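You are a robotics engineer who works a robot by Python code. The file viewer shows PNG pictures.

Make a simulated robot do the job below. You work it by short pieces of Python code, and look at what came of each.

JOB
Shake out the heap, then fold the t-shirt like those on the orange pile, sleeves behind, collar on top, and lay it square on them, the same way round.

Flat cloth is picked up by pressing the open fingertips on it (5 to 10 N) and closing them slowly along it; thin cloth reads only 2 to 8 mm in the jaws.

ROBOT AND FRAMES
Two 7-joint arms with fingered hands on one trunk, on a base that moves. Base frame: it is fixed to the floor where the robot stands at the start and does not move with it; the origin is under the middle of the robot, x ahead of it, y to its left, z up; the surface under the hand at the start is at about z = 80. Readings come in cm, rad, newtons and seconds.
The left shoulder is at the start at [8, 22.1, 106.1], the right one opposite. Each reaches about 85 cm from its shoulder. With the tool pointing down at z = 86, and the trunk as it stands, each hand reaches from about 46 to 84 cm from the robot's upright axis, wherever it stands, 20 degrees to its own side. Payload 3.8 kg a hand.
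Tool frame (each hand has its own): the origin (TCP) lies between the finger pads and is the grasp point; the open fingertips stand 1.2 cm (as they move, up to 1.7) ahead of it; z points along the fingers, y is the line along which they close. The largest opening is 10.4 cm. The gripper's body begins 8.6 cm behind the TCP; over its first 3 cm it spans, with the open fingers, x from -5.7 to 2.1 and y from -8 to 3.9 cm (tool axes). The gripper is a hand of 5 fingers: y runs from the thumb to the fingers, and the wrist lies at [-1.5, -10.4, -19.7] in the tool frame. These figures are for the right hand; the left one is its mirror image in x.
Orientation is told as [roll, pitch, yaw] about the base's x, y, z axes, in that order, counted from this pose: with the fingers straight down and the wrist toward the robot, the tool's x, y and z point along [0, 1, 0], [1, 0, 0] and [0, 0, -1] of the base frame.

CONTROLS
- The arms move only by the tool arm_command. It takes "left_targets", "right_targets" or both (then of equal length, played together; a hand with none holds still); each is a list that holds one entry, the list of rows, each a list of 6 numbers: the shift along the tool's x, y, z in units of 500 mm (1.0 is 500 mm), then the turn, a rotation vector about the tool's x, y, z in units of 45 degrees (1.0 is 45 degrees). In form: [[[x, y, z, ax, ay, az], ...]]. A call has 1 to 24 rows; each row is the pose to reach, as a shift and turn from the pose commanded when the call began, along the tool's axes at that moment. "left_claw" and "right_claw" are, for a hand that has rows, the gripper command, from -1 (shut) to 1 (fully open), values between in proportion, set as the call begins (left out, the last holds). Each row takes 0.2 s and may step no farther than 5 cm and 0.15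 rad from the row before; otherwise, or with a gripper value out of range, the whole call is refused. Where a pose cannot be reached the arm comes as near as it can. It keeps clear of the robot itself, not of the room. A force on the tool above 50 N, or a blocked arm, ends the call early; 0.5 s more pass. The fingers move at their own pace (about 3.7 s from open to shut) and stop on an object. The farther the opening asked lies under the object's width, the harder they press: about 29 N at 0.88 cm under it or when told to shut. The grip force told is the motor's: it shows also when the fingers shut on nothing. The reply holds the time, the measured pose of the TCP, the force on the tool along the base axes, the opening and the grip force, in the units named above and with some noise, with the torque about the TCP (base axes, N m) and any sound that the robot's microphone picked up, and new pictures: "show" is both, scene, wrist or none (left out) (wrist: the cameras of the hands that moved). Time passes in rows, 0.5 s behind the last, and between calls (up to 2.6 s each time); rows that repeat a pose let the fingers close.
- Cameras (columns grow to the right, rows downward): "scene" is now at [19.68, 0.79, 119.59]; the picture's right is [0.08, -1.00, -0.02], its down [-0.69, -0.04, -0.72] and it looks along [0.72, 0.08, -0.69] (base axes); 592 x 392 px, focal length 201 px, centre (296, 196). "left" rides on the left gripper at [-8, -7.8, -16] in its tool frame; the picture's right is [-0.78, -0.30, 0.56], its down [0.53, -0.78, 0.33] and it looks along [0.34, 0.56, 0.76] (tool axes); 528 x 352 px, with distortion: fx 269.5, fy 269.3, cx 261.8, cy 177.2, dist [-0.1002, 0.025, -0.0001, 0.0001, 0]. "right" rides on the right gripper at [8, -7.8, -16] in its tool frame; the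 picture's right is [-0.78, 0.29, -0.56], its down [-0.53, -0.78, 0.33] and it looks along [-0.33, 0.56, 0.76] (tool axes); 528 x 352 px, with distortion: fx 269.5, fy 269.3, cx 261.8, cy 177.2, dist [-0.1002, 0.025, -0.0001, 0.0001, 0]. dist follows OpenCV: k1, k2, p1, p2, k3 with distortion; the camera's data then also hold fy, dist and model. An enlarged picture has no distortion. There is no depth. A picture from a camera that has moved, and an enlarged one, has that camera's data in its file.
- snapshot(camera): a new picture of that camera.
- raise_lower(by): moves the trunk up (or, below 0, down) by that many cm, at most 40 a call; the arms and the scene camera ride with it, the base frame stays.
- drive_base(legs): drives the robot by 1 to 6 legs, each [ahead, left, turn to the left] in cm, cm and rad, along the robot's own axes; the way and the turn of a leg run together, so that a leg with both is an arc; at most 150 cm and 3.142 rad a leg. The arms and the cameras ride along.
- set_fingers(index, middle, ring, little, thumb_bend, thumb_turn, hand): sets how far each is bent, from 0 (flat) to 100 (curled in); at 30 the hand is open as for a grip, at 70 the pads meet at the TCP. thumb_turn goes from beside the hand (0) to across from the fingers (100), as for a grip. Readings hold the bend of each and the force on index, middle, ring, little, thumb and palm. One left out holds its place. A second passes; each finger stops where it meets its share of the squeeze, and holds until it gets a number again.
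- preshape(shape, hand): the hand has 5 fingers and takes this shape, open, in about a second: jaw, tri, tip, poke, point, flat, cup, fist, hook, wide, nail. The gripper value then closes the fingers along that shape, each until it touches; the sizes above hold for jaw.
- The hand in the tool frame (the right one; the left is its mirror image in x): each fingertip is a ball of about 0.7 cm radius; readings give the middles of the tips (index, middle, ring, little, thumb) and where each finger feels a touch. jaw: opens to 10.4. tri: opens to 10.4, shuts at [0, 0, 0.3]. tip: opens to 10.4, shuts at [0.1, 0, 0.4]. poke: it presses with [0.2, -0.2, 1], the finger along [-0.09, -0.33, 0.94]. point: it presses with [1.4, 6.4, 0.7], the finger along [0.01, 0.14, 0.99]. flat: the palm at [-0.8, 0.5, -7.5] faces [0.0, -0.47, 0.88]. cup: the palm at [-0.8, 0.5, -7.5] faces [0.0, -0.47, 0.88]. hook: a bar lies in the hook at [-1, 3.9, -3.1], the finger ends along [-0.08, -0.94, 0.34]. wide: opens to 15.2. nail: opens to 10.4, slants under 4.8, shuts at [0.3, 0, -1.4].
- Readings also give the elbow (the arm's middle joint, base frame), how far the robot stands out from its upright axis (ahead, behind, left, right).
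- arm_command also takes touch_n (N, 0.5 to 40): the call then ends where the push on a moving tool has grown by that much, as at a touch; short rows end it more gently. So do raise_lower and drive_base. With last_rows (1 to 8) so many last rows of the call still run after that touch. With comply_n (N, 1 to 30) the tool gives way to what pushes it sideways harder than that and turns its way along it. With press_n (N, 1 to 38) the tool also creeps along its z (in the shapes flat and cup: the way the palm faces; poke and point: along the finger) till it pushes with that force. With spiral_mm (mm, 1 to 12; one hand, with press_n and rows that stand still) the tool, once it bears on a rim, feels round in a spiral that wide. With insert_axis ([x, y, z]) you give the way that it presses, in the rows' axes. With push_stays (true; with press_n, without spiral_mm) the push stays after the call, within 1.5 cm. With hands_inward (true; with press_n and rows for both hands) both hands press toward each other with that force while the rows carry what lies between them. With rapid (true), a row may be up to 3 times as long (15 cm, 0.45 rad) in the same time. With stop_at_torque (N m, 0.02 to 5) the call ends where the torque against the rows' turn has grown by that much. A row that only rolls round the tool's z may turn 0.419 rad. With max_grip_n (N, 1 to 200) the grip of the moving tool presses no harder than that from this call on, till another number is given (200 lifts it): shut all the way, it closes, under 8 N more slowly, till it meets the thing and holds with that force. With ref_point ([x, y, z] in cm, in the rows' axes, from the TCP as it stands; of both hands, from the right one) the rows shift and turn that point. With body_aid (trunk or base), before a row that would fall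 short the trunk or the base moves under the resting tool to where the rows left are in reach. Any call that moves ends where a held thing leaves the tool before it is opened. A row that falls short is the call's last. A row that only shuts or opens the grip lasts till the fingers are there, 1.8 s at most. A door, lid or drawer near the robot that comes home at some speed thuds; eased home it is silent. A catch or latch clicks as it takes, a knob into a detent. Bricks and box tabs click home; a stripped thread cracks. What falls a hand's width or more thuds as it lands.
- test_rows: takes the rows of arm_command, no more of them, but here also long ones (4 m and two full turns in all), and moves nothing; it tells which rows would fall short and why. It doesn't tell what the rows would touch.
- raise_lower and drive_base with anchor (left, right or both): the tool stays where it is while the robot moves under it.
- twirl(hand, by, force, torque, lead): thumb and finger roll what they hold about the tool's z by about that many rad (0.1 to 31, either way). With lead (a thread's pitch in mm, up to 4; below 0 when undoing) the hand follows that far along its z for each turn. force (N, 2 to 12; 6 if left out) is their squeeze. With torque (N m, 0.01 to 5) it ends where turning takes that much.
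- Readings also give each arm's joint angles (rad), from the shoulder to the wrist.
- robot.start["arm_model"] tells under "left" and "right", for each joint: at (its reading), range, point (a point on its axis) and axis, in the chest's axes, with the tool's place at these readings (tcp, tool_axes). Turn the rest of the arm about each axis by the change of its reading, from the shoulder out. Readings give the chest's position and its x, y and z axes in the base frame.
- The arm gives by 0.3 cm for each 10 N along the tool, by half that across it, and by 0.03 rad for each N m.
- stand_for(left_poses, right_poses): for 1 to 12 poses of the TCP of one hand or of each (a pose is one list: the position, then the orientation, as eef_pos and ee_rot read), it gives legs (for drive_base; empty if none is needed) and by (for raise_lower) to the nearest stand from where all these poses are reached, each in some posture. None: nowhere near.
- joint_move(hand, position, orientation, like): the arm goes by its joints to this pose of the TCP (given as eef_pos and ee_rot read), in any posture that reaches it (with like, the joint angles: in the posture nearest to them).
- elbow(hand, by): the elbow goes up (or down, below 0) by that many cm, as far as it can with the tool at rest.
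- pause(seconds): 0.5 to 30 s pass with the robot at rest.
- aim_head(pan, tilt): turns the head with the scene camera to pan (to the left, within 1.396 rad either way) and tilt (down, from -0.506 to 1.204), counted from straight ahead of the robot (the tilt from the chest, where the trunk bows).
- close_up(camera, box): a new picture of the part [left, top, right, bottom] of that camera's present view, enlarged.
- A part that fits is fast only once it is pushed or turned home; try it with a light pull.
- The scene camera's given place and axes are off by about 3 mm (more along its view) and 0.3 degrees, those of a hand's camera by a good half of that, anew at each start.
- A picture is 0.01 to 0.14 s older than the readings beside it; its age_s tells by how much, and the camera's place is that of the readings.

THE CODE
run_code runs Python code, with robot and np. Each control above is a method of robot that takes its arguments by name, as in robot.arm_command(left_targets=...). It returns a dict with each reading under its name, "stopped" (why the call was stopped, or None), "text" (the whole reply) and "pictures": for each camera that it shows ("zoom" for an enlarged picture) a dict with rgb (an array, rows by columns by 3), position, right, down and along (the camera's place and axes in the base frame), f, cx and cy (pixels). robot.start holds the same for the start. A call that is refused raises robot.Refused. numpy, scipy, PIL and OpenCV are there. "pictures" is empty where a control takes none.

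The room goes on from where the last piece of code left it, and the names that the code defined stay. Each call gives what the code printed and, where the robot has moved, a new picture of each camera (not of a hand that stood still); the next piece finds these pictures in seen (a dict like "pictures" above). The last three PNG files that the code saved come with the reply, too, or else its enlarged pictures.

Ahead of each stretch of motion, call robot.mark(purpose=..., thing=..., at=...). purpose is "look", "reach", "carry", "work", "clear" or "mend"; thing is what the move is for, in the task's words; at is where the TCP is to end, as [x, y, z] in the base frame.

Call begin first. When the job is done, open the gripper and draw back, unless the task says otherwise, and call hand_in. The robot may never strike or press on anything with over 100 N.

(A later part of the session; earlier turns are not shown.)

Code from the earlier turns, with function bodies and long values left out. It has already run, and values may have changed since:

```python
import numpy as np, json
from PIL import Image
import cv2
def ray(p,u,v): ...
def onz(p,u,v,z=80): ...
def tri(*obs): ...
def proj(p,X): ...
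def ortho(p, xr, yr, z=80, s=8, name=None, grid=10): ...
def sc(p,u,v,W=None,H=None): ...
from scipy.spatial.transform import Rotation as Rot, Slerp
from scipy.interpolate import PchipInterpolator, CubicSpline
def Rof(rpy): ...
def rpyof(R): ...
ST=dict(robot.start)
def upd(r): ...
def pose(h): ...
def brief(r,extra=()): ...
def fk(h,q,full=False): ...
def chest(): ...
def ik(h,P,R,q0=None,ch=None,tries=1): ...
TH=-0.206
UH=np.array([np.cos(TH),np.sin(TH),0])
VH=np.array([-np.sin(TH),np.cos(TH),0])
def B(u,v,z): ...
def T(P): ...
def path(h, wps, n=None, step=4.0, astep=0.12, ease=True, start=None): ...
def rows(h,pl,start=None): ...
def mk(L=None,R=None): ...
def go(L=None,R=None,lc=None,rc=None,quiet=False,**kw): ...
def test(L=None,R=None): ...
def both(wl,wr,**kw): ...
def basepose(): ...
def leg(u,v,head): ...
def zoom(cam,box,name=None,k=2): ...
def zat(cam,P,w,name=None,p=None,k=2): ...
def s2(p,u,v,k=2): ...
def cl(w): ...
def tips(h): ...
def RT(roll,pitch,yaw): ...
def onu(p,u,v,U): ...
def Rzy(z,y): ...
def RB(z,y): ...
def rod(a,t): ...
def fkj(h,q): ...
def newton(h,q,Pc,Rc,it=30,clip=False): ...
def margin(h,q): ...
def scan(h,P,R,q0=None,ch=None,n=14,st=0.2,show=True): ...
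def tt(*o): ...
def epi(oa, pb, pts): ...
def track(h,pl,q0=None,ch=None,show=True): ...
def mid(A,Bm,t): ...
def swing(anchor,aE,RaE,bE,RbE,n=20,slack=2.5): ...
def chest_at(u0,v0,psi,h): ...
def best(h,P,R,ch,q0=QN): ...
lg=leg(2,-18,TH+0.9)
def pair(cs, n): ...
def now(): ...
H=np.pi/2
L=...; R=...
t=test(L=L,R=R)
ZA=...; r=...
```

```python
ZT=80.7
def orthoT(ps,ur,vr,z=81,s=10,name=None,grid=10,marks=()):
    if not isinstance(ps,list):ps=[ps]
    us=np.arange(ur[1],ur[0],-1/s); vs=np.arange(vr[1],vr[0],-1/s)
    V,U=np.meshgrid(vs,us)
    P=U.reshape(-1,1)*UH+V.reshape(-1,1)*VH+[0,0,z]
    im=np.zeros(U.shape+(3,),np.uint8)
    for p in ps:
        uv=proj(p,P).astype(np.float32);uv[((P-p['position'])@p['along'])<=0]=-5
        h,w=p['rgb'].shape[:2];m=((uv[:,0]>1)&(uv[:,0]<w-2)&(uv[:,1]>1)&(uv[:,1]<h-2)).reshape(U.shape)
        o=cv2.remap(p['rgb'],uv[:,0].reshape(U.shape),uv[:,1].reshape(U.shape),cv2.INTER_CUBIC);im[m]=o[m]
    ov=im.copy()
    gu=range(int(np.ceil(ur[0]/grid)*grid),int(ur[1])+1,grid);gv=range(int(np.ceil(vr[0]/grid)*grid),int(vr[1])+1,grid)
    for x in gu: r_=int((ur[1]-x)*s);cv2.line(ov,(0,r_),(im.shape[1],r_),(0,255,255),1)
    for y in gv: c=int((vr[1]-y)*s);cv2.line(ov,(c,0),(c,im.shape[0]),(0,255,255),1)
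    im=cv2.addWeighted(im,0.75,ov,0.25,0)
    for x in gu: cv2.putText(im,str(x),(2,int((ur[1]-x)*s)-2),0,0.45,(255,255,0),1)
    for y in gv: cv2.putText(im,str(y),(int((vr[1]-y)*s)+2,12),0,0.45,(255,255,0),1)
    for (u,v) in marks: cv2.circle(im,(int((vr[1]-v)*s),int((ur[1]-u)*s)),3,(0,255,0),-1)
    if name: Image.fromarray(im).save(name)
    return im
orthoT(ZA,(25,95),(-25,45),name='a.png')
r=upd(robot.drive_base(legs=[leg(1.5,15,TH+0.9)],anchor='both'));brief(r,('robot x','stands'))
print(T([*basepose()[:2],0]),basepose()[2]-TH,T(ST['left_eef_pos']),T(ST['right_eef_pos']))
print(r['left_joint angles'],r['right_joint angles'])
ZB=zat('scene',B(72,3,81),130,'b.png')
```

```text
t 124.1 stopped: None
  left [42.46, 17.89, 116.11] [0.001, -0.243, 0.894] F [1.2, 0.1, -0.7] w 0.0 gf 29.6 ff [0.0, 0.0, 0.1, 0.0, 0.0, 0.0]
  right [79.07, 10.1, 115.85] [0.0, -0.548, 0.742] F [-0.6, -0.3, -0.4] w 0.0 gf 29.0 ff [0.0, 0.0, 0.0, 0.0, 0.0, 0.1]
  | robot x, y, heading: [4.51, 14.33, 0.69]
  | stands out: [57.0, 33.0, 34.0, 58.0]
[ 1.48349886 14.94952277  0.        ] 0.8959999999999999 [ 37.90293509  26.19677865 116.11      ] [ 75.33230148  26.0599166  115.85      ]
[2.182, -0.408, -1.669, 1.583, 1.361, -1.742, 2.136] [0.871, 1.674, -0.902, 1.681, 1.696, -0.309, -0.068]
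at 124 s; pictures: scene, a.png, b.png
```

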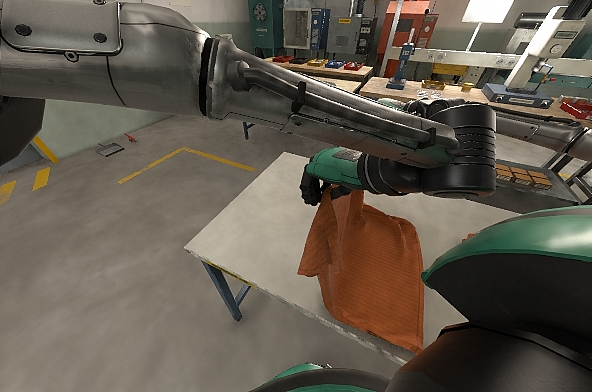

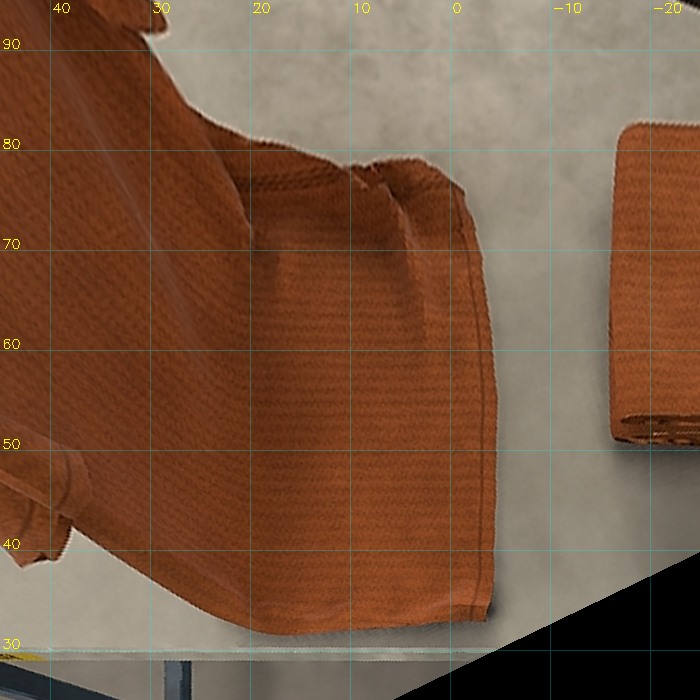

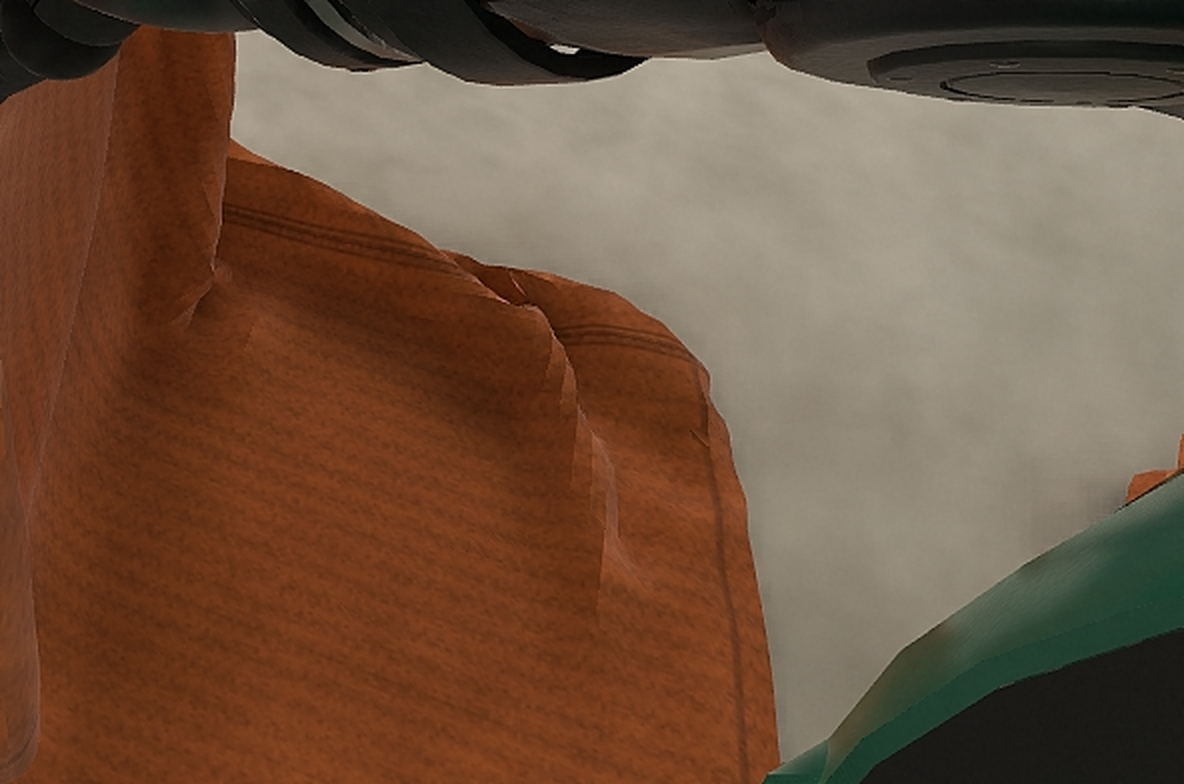

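```python
L,R=pair([now(),(56.8,43,105,H,18.6,RT(0,-0.15,1.2),RT(0,-0.45,1.0))],9)
t=test(L=L,R=R)
if 'fall short' not in t['text']:
    r=go(L=L,R=R,quiet=True)
    r=upd(robot.raise_lower(by=-18,anchor='both'));brief(r,('chest','trunk'))
    print(T(ST['left_eef_pos']),T(ST['right_eef_pos']),r['left_joint angles'],r['right_joint angles'])
    L,R=pair([now(),(57,54,92,H,18.5,RT(0,-0.05,1.3),RT(0,-0.3,1.0)),(57,61,84,H,18.4,RT(0,0.0,1.35),RT(0,-0.2,1.0))],12)
    t=test(L=L,R=R)
```

```text
every row is in reach
left fingertips at the last pose, as now bent (base frame): [[47.1, 34.3, 104.6], [45.5, 35.1, 104.5], [43.8, 35.8, 105.0], [42.6, 36.6, 106.2], [45.9, 33.9, 104.6]]
right fingertips at the last pose, as now bent (base frame): [[82.5, 27.5, 104.8], [83.6, 26.0, 104.6], [84.5, 24.6, 105.0], [85.4, 23.3, 106.2], [82.2, 26.4, 104.5]]
t 133.5 stopped: None
  left [46.24, 34.32, 105.12] [0.0, -0.15, 0.991] F [0.8, 0.3, -0.7] w 0.0 gf 29.1 ff [0.0, 0.0, 0.1, 0.0, 0.1, 0.0]
  right [82.71, 26.57, 105.19] [-0.002, -0.455, 0.794] F [-0.6, 0.4, -0.3] w 0.0 gf 29.1 ff [0.1, 0.0, 0.0, 0.0, 0.0, 0.0]
  | trunk travel left (down, up): [-16.7, 28.9]
  | chest position: [7.12, 16.75, 109.09]
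  | chest axes: [[0.7521, 0.6221, -0.2176], [-0.6373, 0.7706, 0.0003], [0.1679, 0.1385, 0.976]]
[ 38.24232154  43.0525823  105.12      ] [ 75.52646612  42.92623807 105.19      ] [2.101, -0.026, -1.382, 1.681, 1.129, -2.011, 1.824] [1.379, 1.169, -0.737, 1.52, 1.218, -0.918, 0.155]
every row is in reach
left fingertips at the last pose, as now bent (base frame): [[51.0, 51.9, 83.4], [49.3, 52.4, 83.4], [47.6, 52.9, 83.9], [46.3, 53.7, 85.1], [50.0, 51.3, 83.6]]
right fingertips at the last pose, as now bent (base frame): [[86.0, 45.2, 83.4], [87.0, 43.6, 83.3], [88.0, 42.2, 83.8], [89.1, 41.2, 85.0], [85.7, 44.0, 83.4]]
at 134 s; pictures: scene, right, left
```

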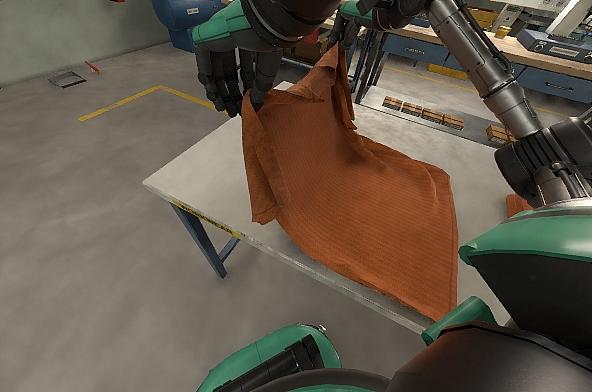

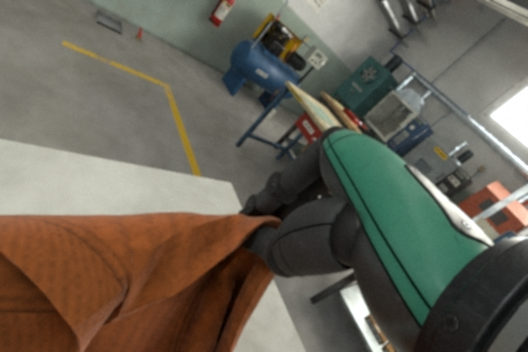

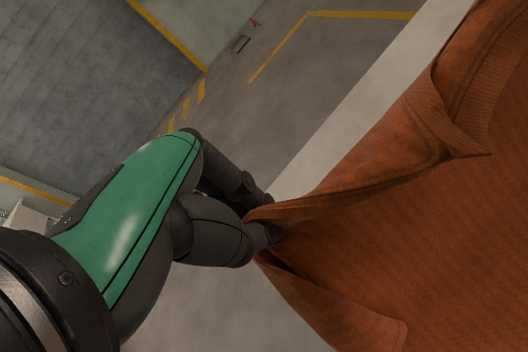

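```python
r=go(L=L,R=R,show='both')
S7=r['pictures']['scene']
ZA=zat('scene',B(58,32,81),340,'a.png')
orthoT([S7,ZA],(20,105),(-15,80),name='b.png');
```

```text
t 139.4 stopped: None
  left [50.1, 51.8, 83.9] [0.0, 0.0, 1.147] F [0.7, 0.0, 0.1] w 0.0 gf 28.9 ff [0.0, 0.0, 0.0, 0.0, 0.0, 0.0]
  right [86.11, 44.19, 83.88] [0.002, -0.199, 0.794] F [-0.6, -0.2, -0.2] w 0.0 gf 29.5 ff [0.0, 0.1, 0.1, 0.0, 0.0, 0.0]
  | left joints allow a turn about the tool's z of: [2.793, -1.222]
  | right joints allow a turn about the tool's z of: [0.698, 0.0]
at 140 s; pictures: scene, right, left, a.png, b.png
```

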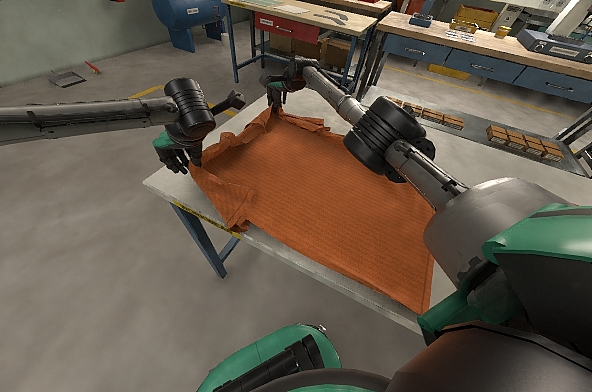

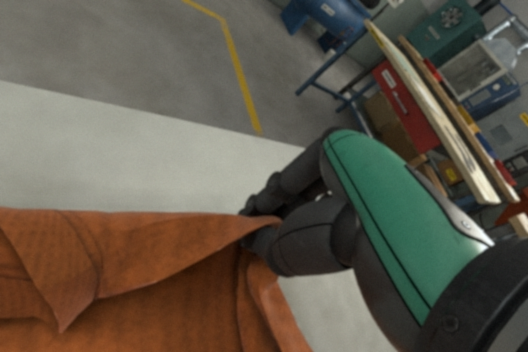

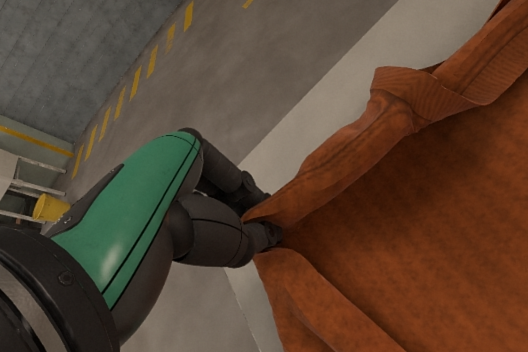

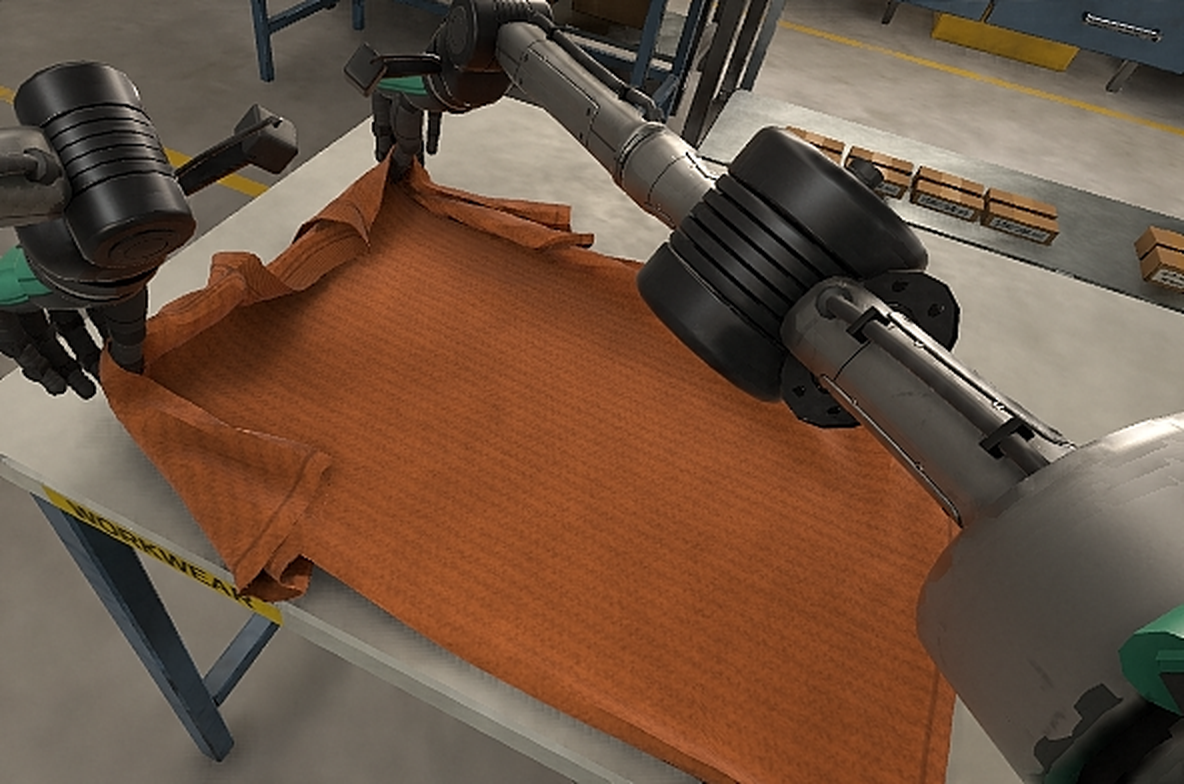

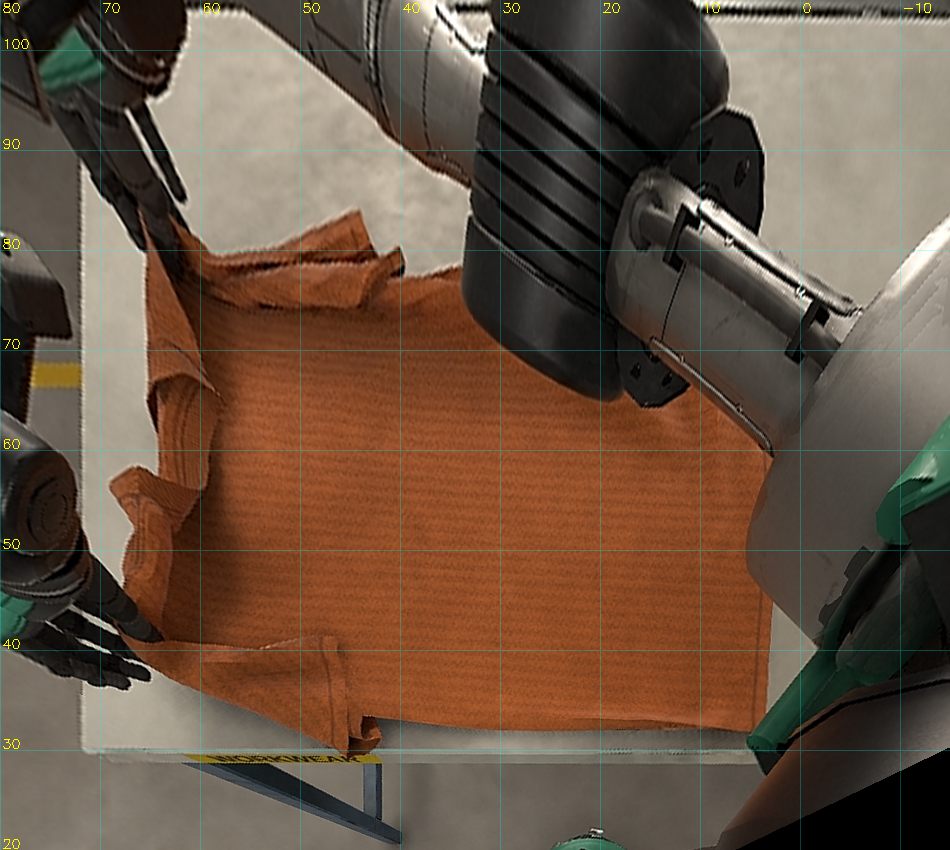

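```python
for v0,psi in((28,0.9),(32,0.9),(32,0.75)):
    ch=chest_at(1.5,v0,psi,2)
    print(v0,psi,[best('left',B(38.6,61,84),RT(0,0,1.35),ch)[0],best('left',B(38.6,61.5,82.6),RT(0,0.5,1.4),ch)[0]],[best('right',B(75.4,61,84),RT(0,-.2,1.0),ch)[0],best('right',B(75.2,61.5,82.6),RT(0,0.3,1.2),ch)[0],best('right',B(75.2,61.5,82.6),RT(0,0.45,1.2),ch)[0],best('right',B(75.2,61.5,82.6),RT(0.3,0.45,1.4),ch)[0],best('right',B(75.2,61.5,82.6),RT(-0.3,0.45,1.4),ch)[0]])
```

```text
28 0.9 [0.4, 0.52] [1.18, -9, -9, -9, -9]
32 0.9 [0.33, 0.5] [1.17, 0.45, -9, -9, 0.64]
32 0.75 [0.46, 0.6] [1.13, -9, -9, -9, -9]
at 140 s; pictures: none, as the robot has not moved
```

```python
r=upd(robot.drive_base(legs=[leg(1.5,33,TH+0.9)],anchor='both'));brief(r,('robot x','stands'))
print(T([*basepose()[:2],0]),T(ST['left_eef_pos']),T(ST['right_eef_pos']),r['left_joint angles'],r['right_joint angles'])
L,R=pair([now(),(57,61.8,82.9,H,18.2,RT(0,0.5,1.4),RT(-0.25,0.45,1.35))],9)
t=test(L=L,R=R)
if 'fall short' not in t['text']:
    r=go(L=L,R=R,show='both')
    ZA=zat('scene',B(57,58,81),300,'a.png')
```

```text
t 145.0 stopped: None
  left [50.13, 51.78, 83.88] [0.0, 0.002, 1.15] F [0.8, 0.2, -0.1] w 0.0 gf 28.7 ff [0.0, 0.0, 0.0, 0.1, 0.0, 0.0]
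  right [86.1, 44.23, 83.78] [0.0, -0.197, 0.796] F [-0.4, 0.4, 0.2] w 0.0 gf 29.2 ff [0.0, 0.0, 0.0, 0.1, 0.0, 0.1]
  | robot x, y, heading: [8.28, 32.34, 0.697]
  | stands out: [71.0, 39.0, 36.0, 54.0]
[ 1.48991388 33.34987491  0.        ] [38.47869975 60.93910867 83.88      ] [75.23250665 60.90626276 83.78      ] [1.864, -0.066, -1.751, 1.653, 1.098, -1.751, 2.166] [1.147, 1.087, -0.873, 1.384, 1.18, -0.784, 0.12]
every row is in reach
left fingertips at the last pose, as now bent (base frame): [[51.3, 52.4, 82.2], [49.7, 52.9, 82.3], [48.0, 53.5, 82.9], [46.9, 54.8, 83.9], [50.4, 52.0, 82.9]]
right fingertips at the last pose, as now bent (base frame): [[85.8, 45.5, 82.1], [87.3, 44.7, 82.6], [88.8, 44.2, 83.6], [90.2, 44.5, 84.9], [86.0, 44.6, 82.8]]
t 147.4 stopped: None
  left [50.58, 52.59, 82.98] [0.002, 0.496, 1.192] F [-0.2, -0.9, 0.5] w 0.0 gf 29.3 ff [0.1, 0.0, 0.0, 0.1, 0.0, 0.0]
  right [86.23, 45.09, 83.0] [-0.248, 0.447, 1.145] F [-0.7, -0.1, 0.5] w 0.0 gf 29.6 ff [0.0, 0.0, 0.0, 0.0, 0.1, 0.0]
  | left joints allow a turn about the tool's z of: [2.967, -1.047]
  | right joints allow a turn about the tool's z of: [1.745, -0.175]
at 148 s; pictures: scene, right, left, a.png
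```

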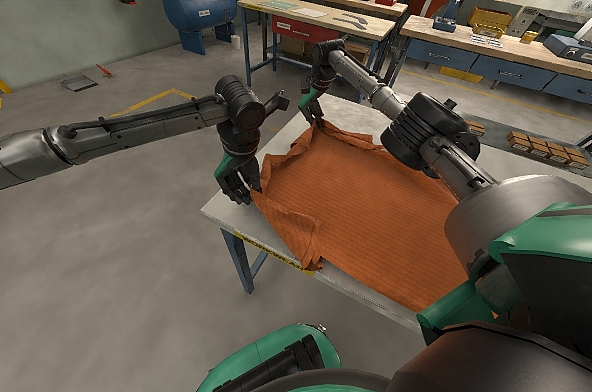

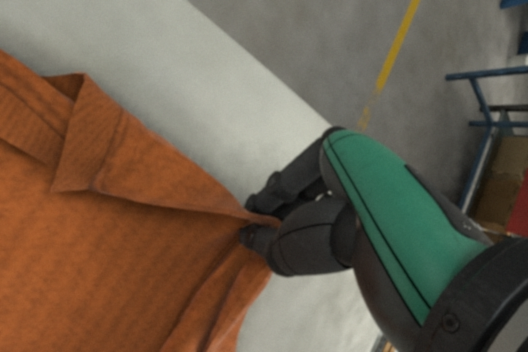

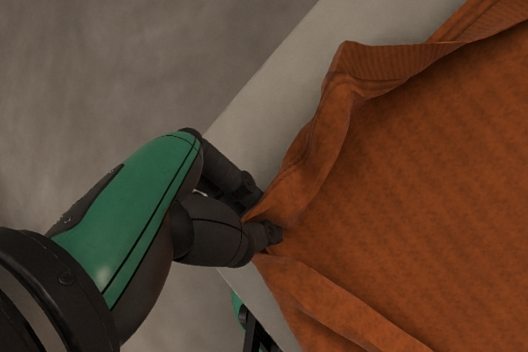

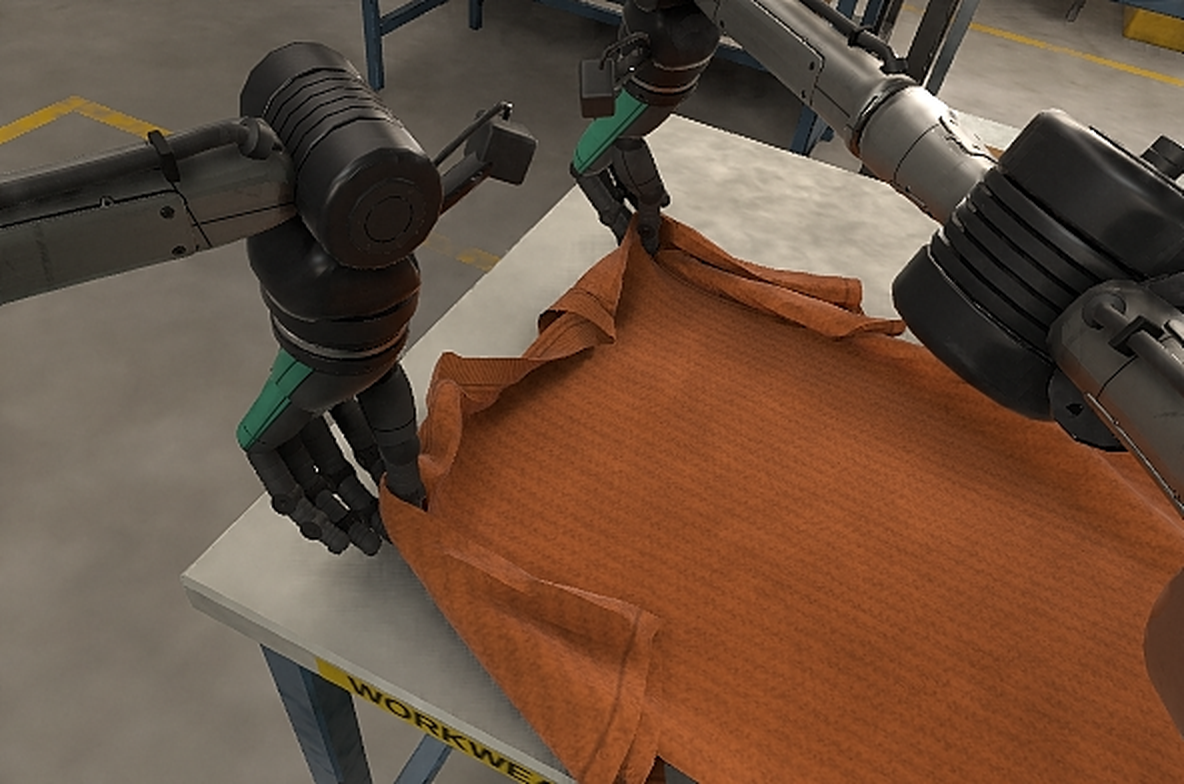

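```python
robot.mark(purpose='clear',thing='t-shirt: let go, brushing the collar edge flat',at=B(55,68,92).tolist())
RLo=RT(0,0.3,1.4);RRo=RT(-0.2,0.25,1.35)
pL,pR=pose('left'),pose('right')
L0=path('left',[(B(38.8,61.9,83.0),RLo)],n=5,ease=False);R0_=path('right',[(B(75.1,61.9,83.0),RRo)],n=5,ease=False)
L1=path('left',[(B(41,65,82.9),RLo),(B(43,69,83.0),RLo),(B(41,71,89),RT(0,0.15,1.2))],n=16,start=L0[-1])
R1=path('right',[(B(70,63,82.8),RRo),(B(66,66,82.8),RRo),(B(64,70.5,83.0),RT(-0.2,0.15,1.3)),(B(64,71,87),RT(-0.2,0.05,1.2))],n=16,start=R0_[-1])
t=test(L=L0+L1,R=R0_+R1)
if 'fall short' not in t['text']:
    r=go(L=L0+L1,R=R0_+R1,lc=cl(3.0),rc=cl(3.0),show='both')
    ZA=zat('scene',B(57,58,81),300,'a.png')
```

```text
every row is in reach
left fingertips at the last pose, as now bent (base frame): [[55.5, 61.0, 88.3], [53.9, 61.8, 88.4], [52.3, 62.6, 88.9], [51.3, 63.7, 90.0], [54.4, 60.5, 88.7]]
right fingertips at the last pose, as now bent (base frame): [[76.9, 57.1, 86.2], [78.2, 55.9, 86.6], [79.4, 54.9, 87.4], [80.6, 54.4, 88.9], [76.8, 56.0, 86.6]]
t 152.3 stopped: None
  left [54.67, 61.1, 88.92] [-0.005, 0.154, 0.998] F [-0.1, -0.3, 0.0] w 3.18 gf 0.0 ff [0.0, 0.0, 0.1, 0.0, 0.1, 0.0]
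  right [77.11, 56.43, 86.86] [-0.204, 0.049, 0.993] F [-0.8, -0.3, 0.1] w 3.0 gf 0.0 ff [0.1, 0.1, 0.0, 0.0, 0.0, 0.1]
  | left joints allow a turn about the tool's z of: [2.618, -1.047]
  | right joints allow a turn about the tool's z of: [1.92, -1.047]
at 152 s; pictures: scene, right, left, a.png
```

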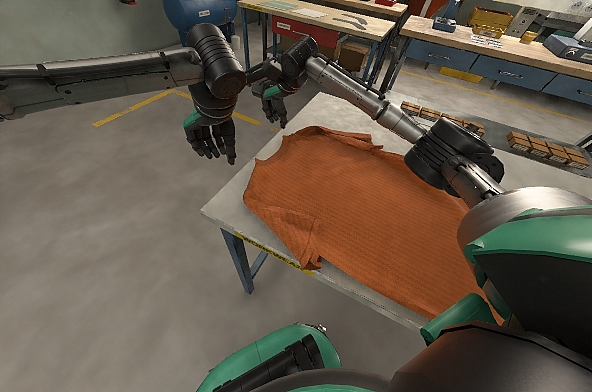

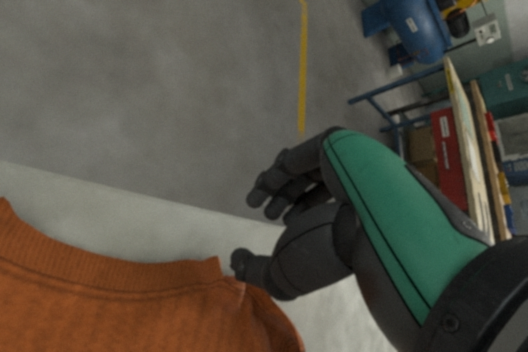

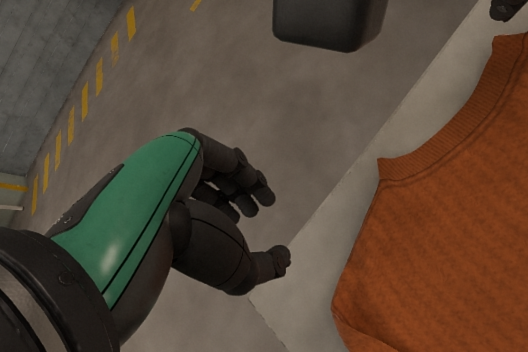

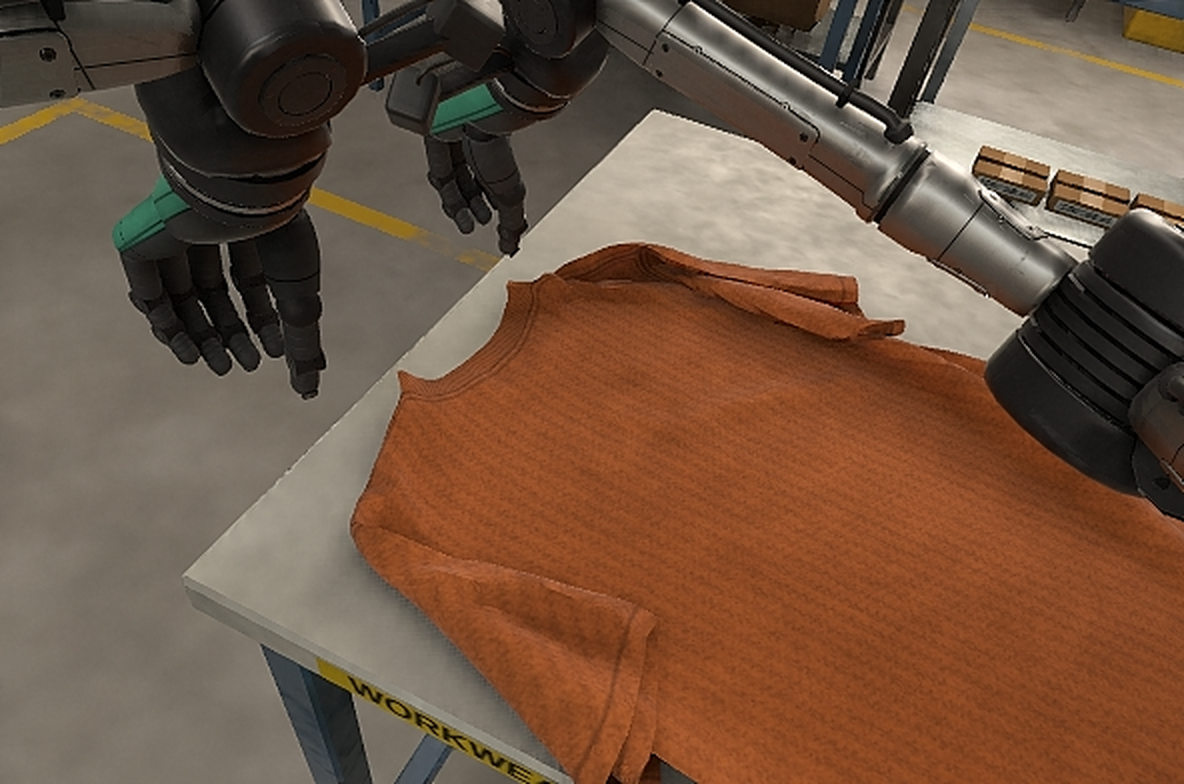

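```python
def rel(a,l,z):
    x,y,h=basepose();return np.array([x+a*np.cos(h)-l*np.sin(h),y+a*np.sin(h)+l*np.cos(h),z])
def Rrel(roll,pitch,yaw): return Rof([roll,pitch,yaw+basepose()[2]])
robot.mark(purpose='reach',thing='t-shirt: far sleeve and hem corner',at=B(52,62,103).tolist())
L,R=both([(rel(54,6,98),Rrel(0,-0.05,0.1)),(rel(52,33,104),Rrel(0,-0.3,0.15))],[(rel(62,-27,97),Rrel(-0.1,-0.1,0.1)),(rel(52,-33,104),Rrel(0,-0.3,-0.15))],step=3.5)
t=test(L=L,R=R)
if 'fall short' not in t['text']:
    r=go(L=L,R=R,lc=cl(5),rc=cl(5),quiet=True)
    r=upd(robot.drive_base(legs=[leg(0,32,TH)]));brief(r,('robot x','stands'))
    r=upd(robot.aim_head(pan=0,tilt=0.62));S8=r['pictures']['scene']
    print(T([*basepose()[:2],0]),r['left_joint angles'],r['right_joint angles'])
    ZA=zoom('scene',[100,90,500,355],'a.png')
    orthoT([S8,ZA],(20,100),(-15,80),name='b.png');
```

```text
every row is in reach
left fingertips at the last pose, as now bent (base frame): [[28.9, 92.2, 104.4], [27.7, 93.4, 104.4], [26.5, 94.4, 104.8], [25.2, 95.2, 106.0], [25.6, 89.4, 103.1]]
right fingertips at the last pose, as now bent (base frame): [[71.0, 42.1, 104.3], [71.9, 40.7, 104.3], [72.7, 39.3, 104.7], [73.4, 37.8, 105.9], [67.6, 39.3, 103.1]]
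t 158.8 stopped: None
  left [64.36, 52.6, 104.11] [0.003, -0.297, -0.063] F [1.0, -0.3, -0.3] w 5.04 gf 0.1 ff [0.0, 0.1, 0.0, 0.1, 0.1, 0.1]
  right [50.54, -11.94, 104.05] [-0.005, -0.297, -0.358] F [-0.1, 0.6, 0.0] w 4.85 gf 0.1 ff [0.0, 0.1, 0.1, 0.0, 0.1, 0.0]
  | robot x, y, heading: [6.47, 31.15, -0.213]
  | stands out: [58.0, 36.0, 58.0, 58.0]
[-0.03840728 31.81480669  0.        ] [2.054, 1.518, -1.45, 2.224, 1.094, -1.253, 0.901] [1.314, 1.48, -0.691, 2.218, 1.066, -1.299, 0.874]
at 160 s; pictures: scene, right, left, a.png, b.png
```

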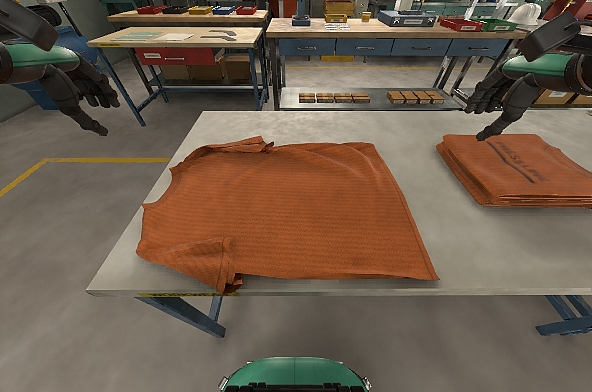

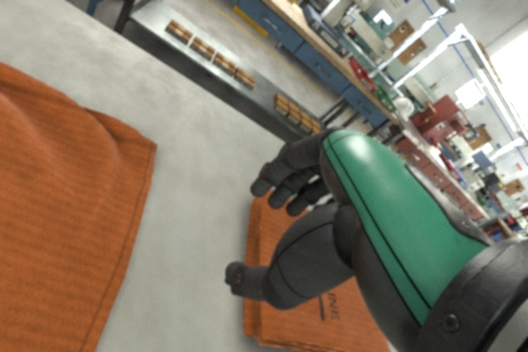

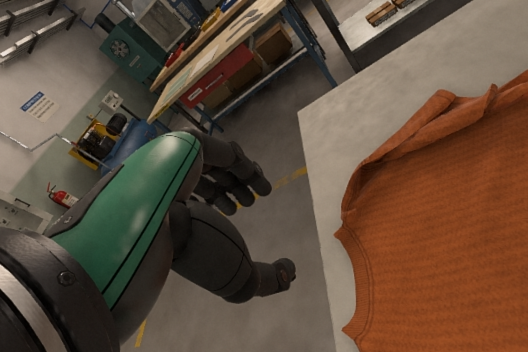

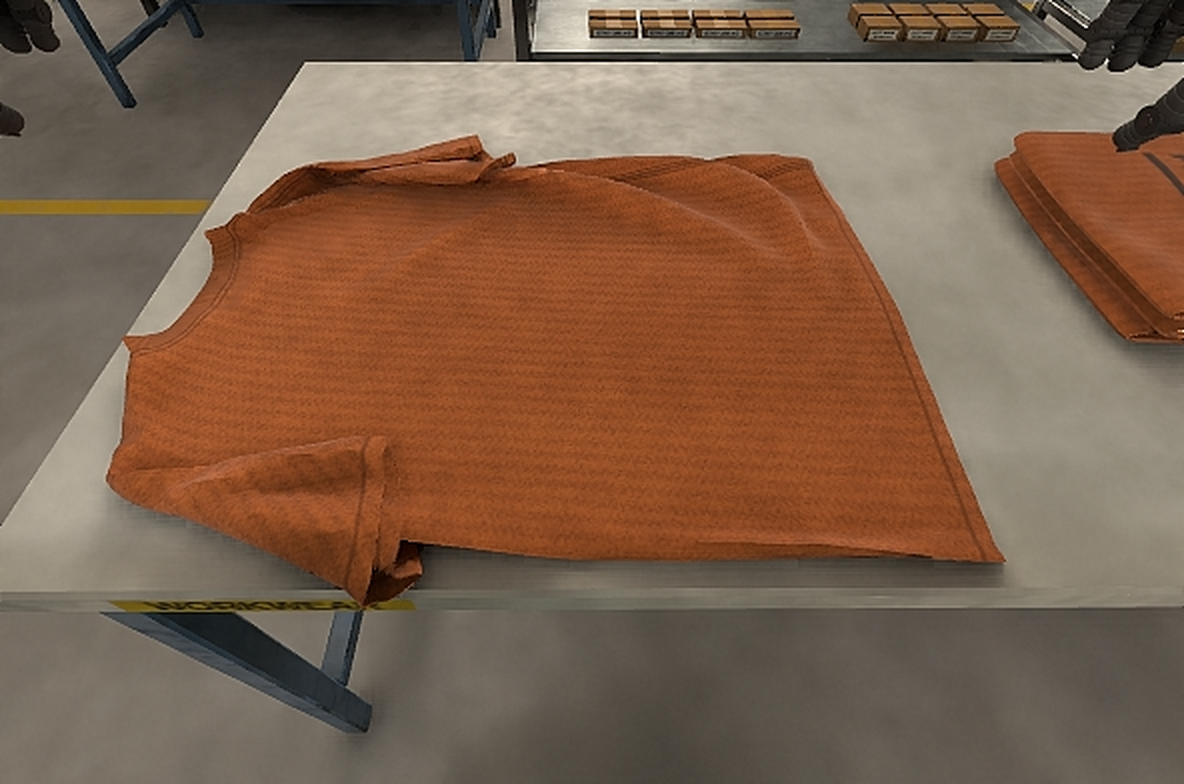

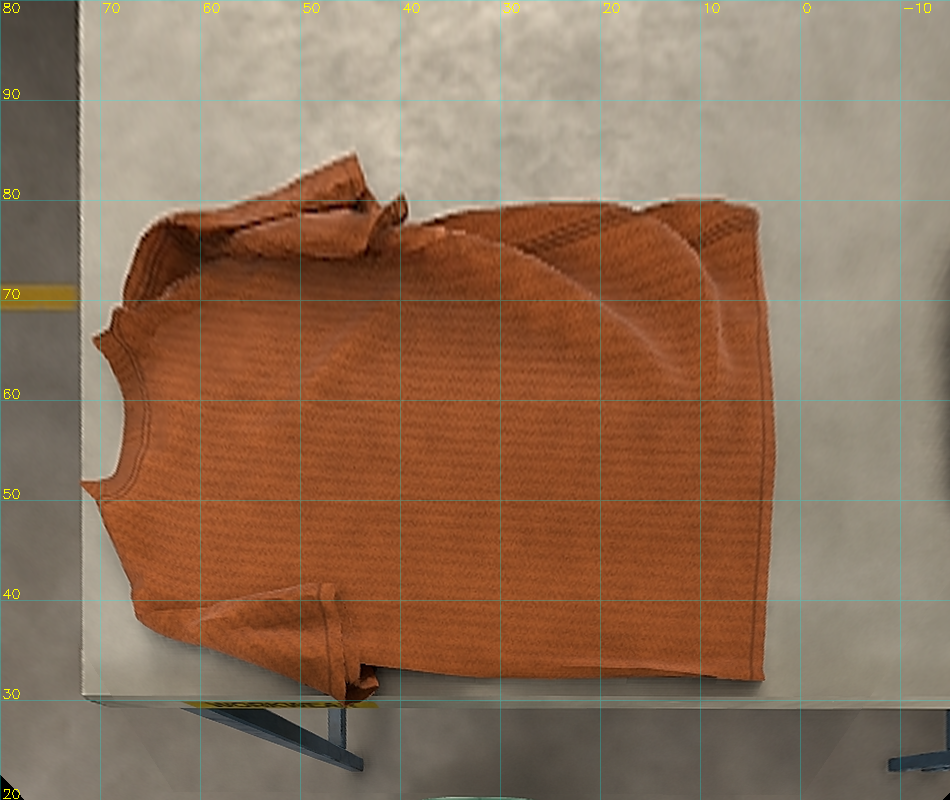

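```python
Z1_=zoom('scene',[160,120,290,206],'a.png')
ZL=zoom('left',[330,70,528,202],'b.png')
Z3_=zoom('scene',[270,125,400,211],'c.png')
```

```text
at 160 s; pictures: a.png, b.png, c.png
```

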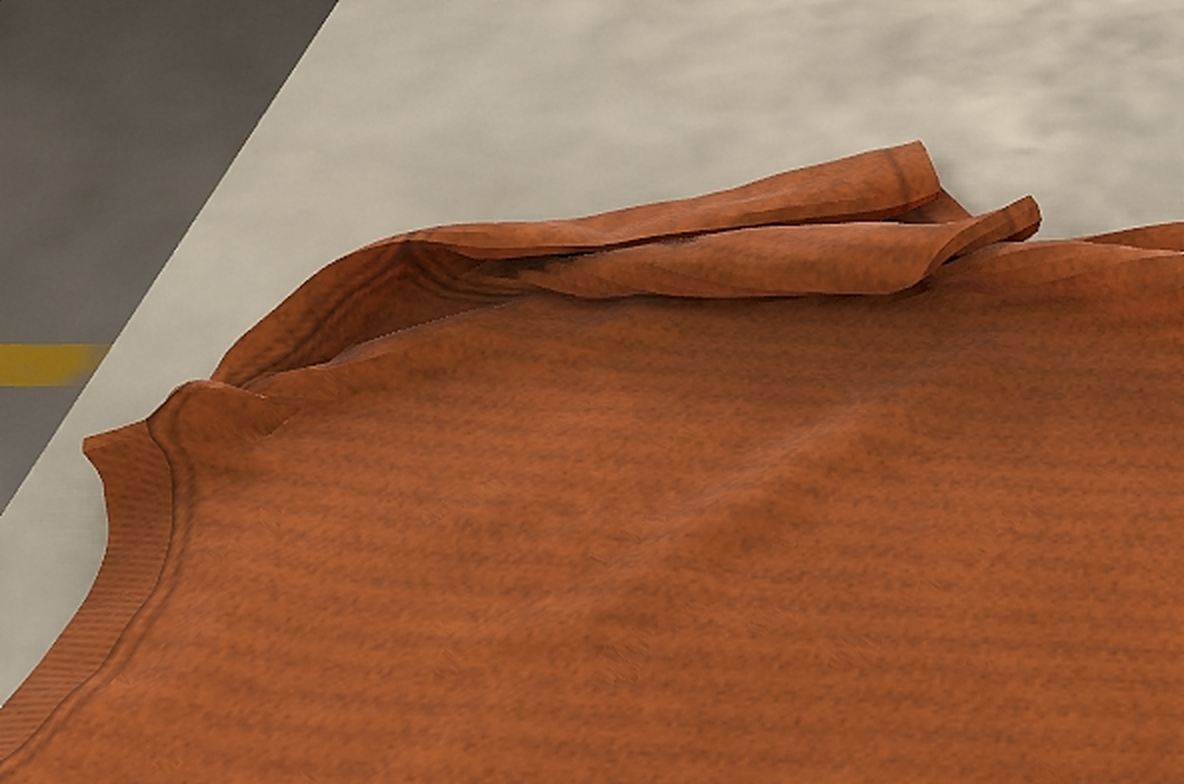

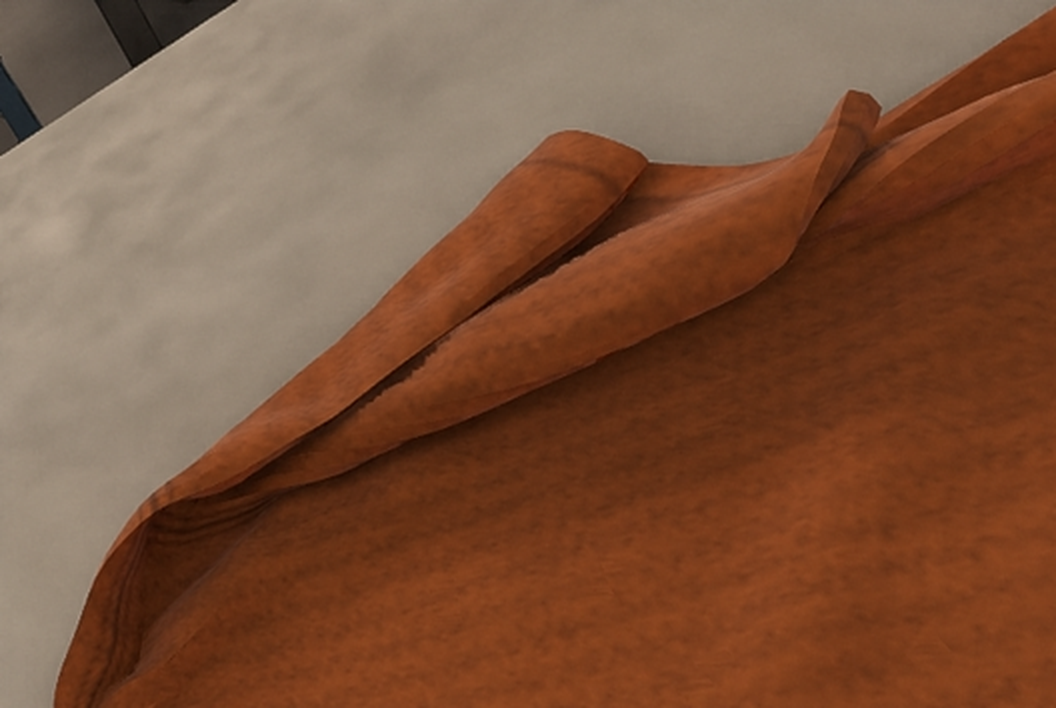

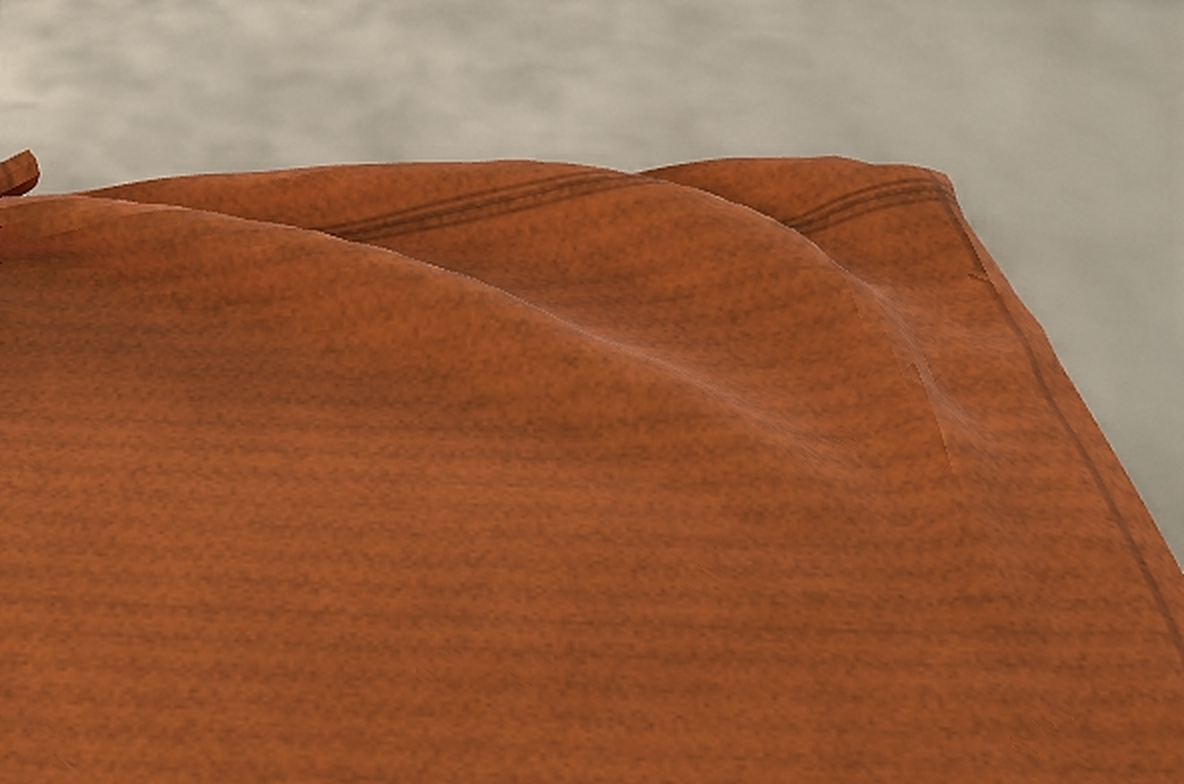

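```python
Z4_=zoom('scene',[125,215,265,308],'a.png')
ZR=zoom('right',[0,50,210,190],'b.png')
```

```text
at 160 s; pictures: a.png, b.png
```

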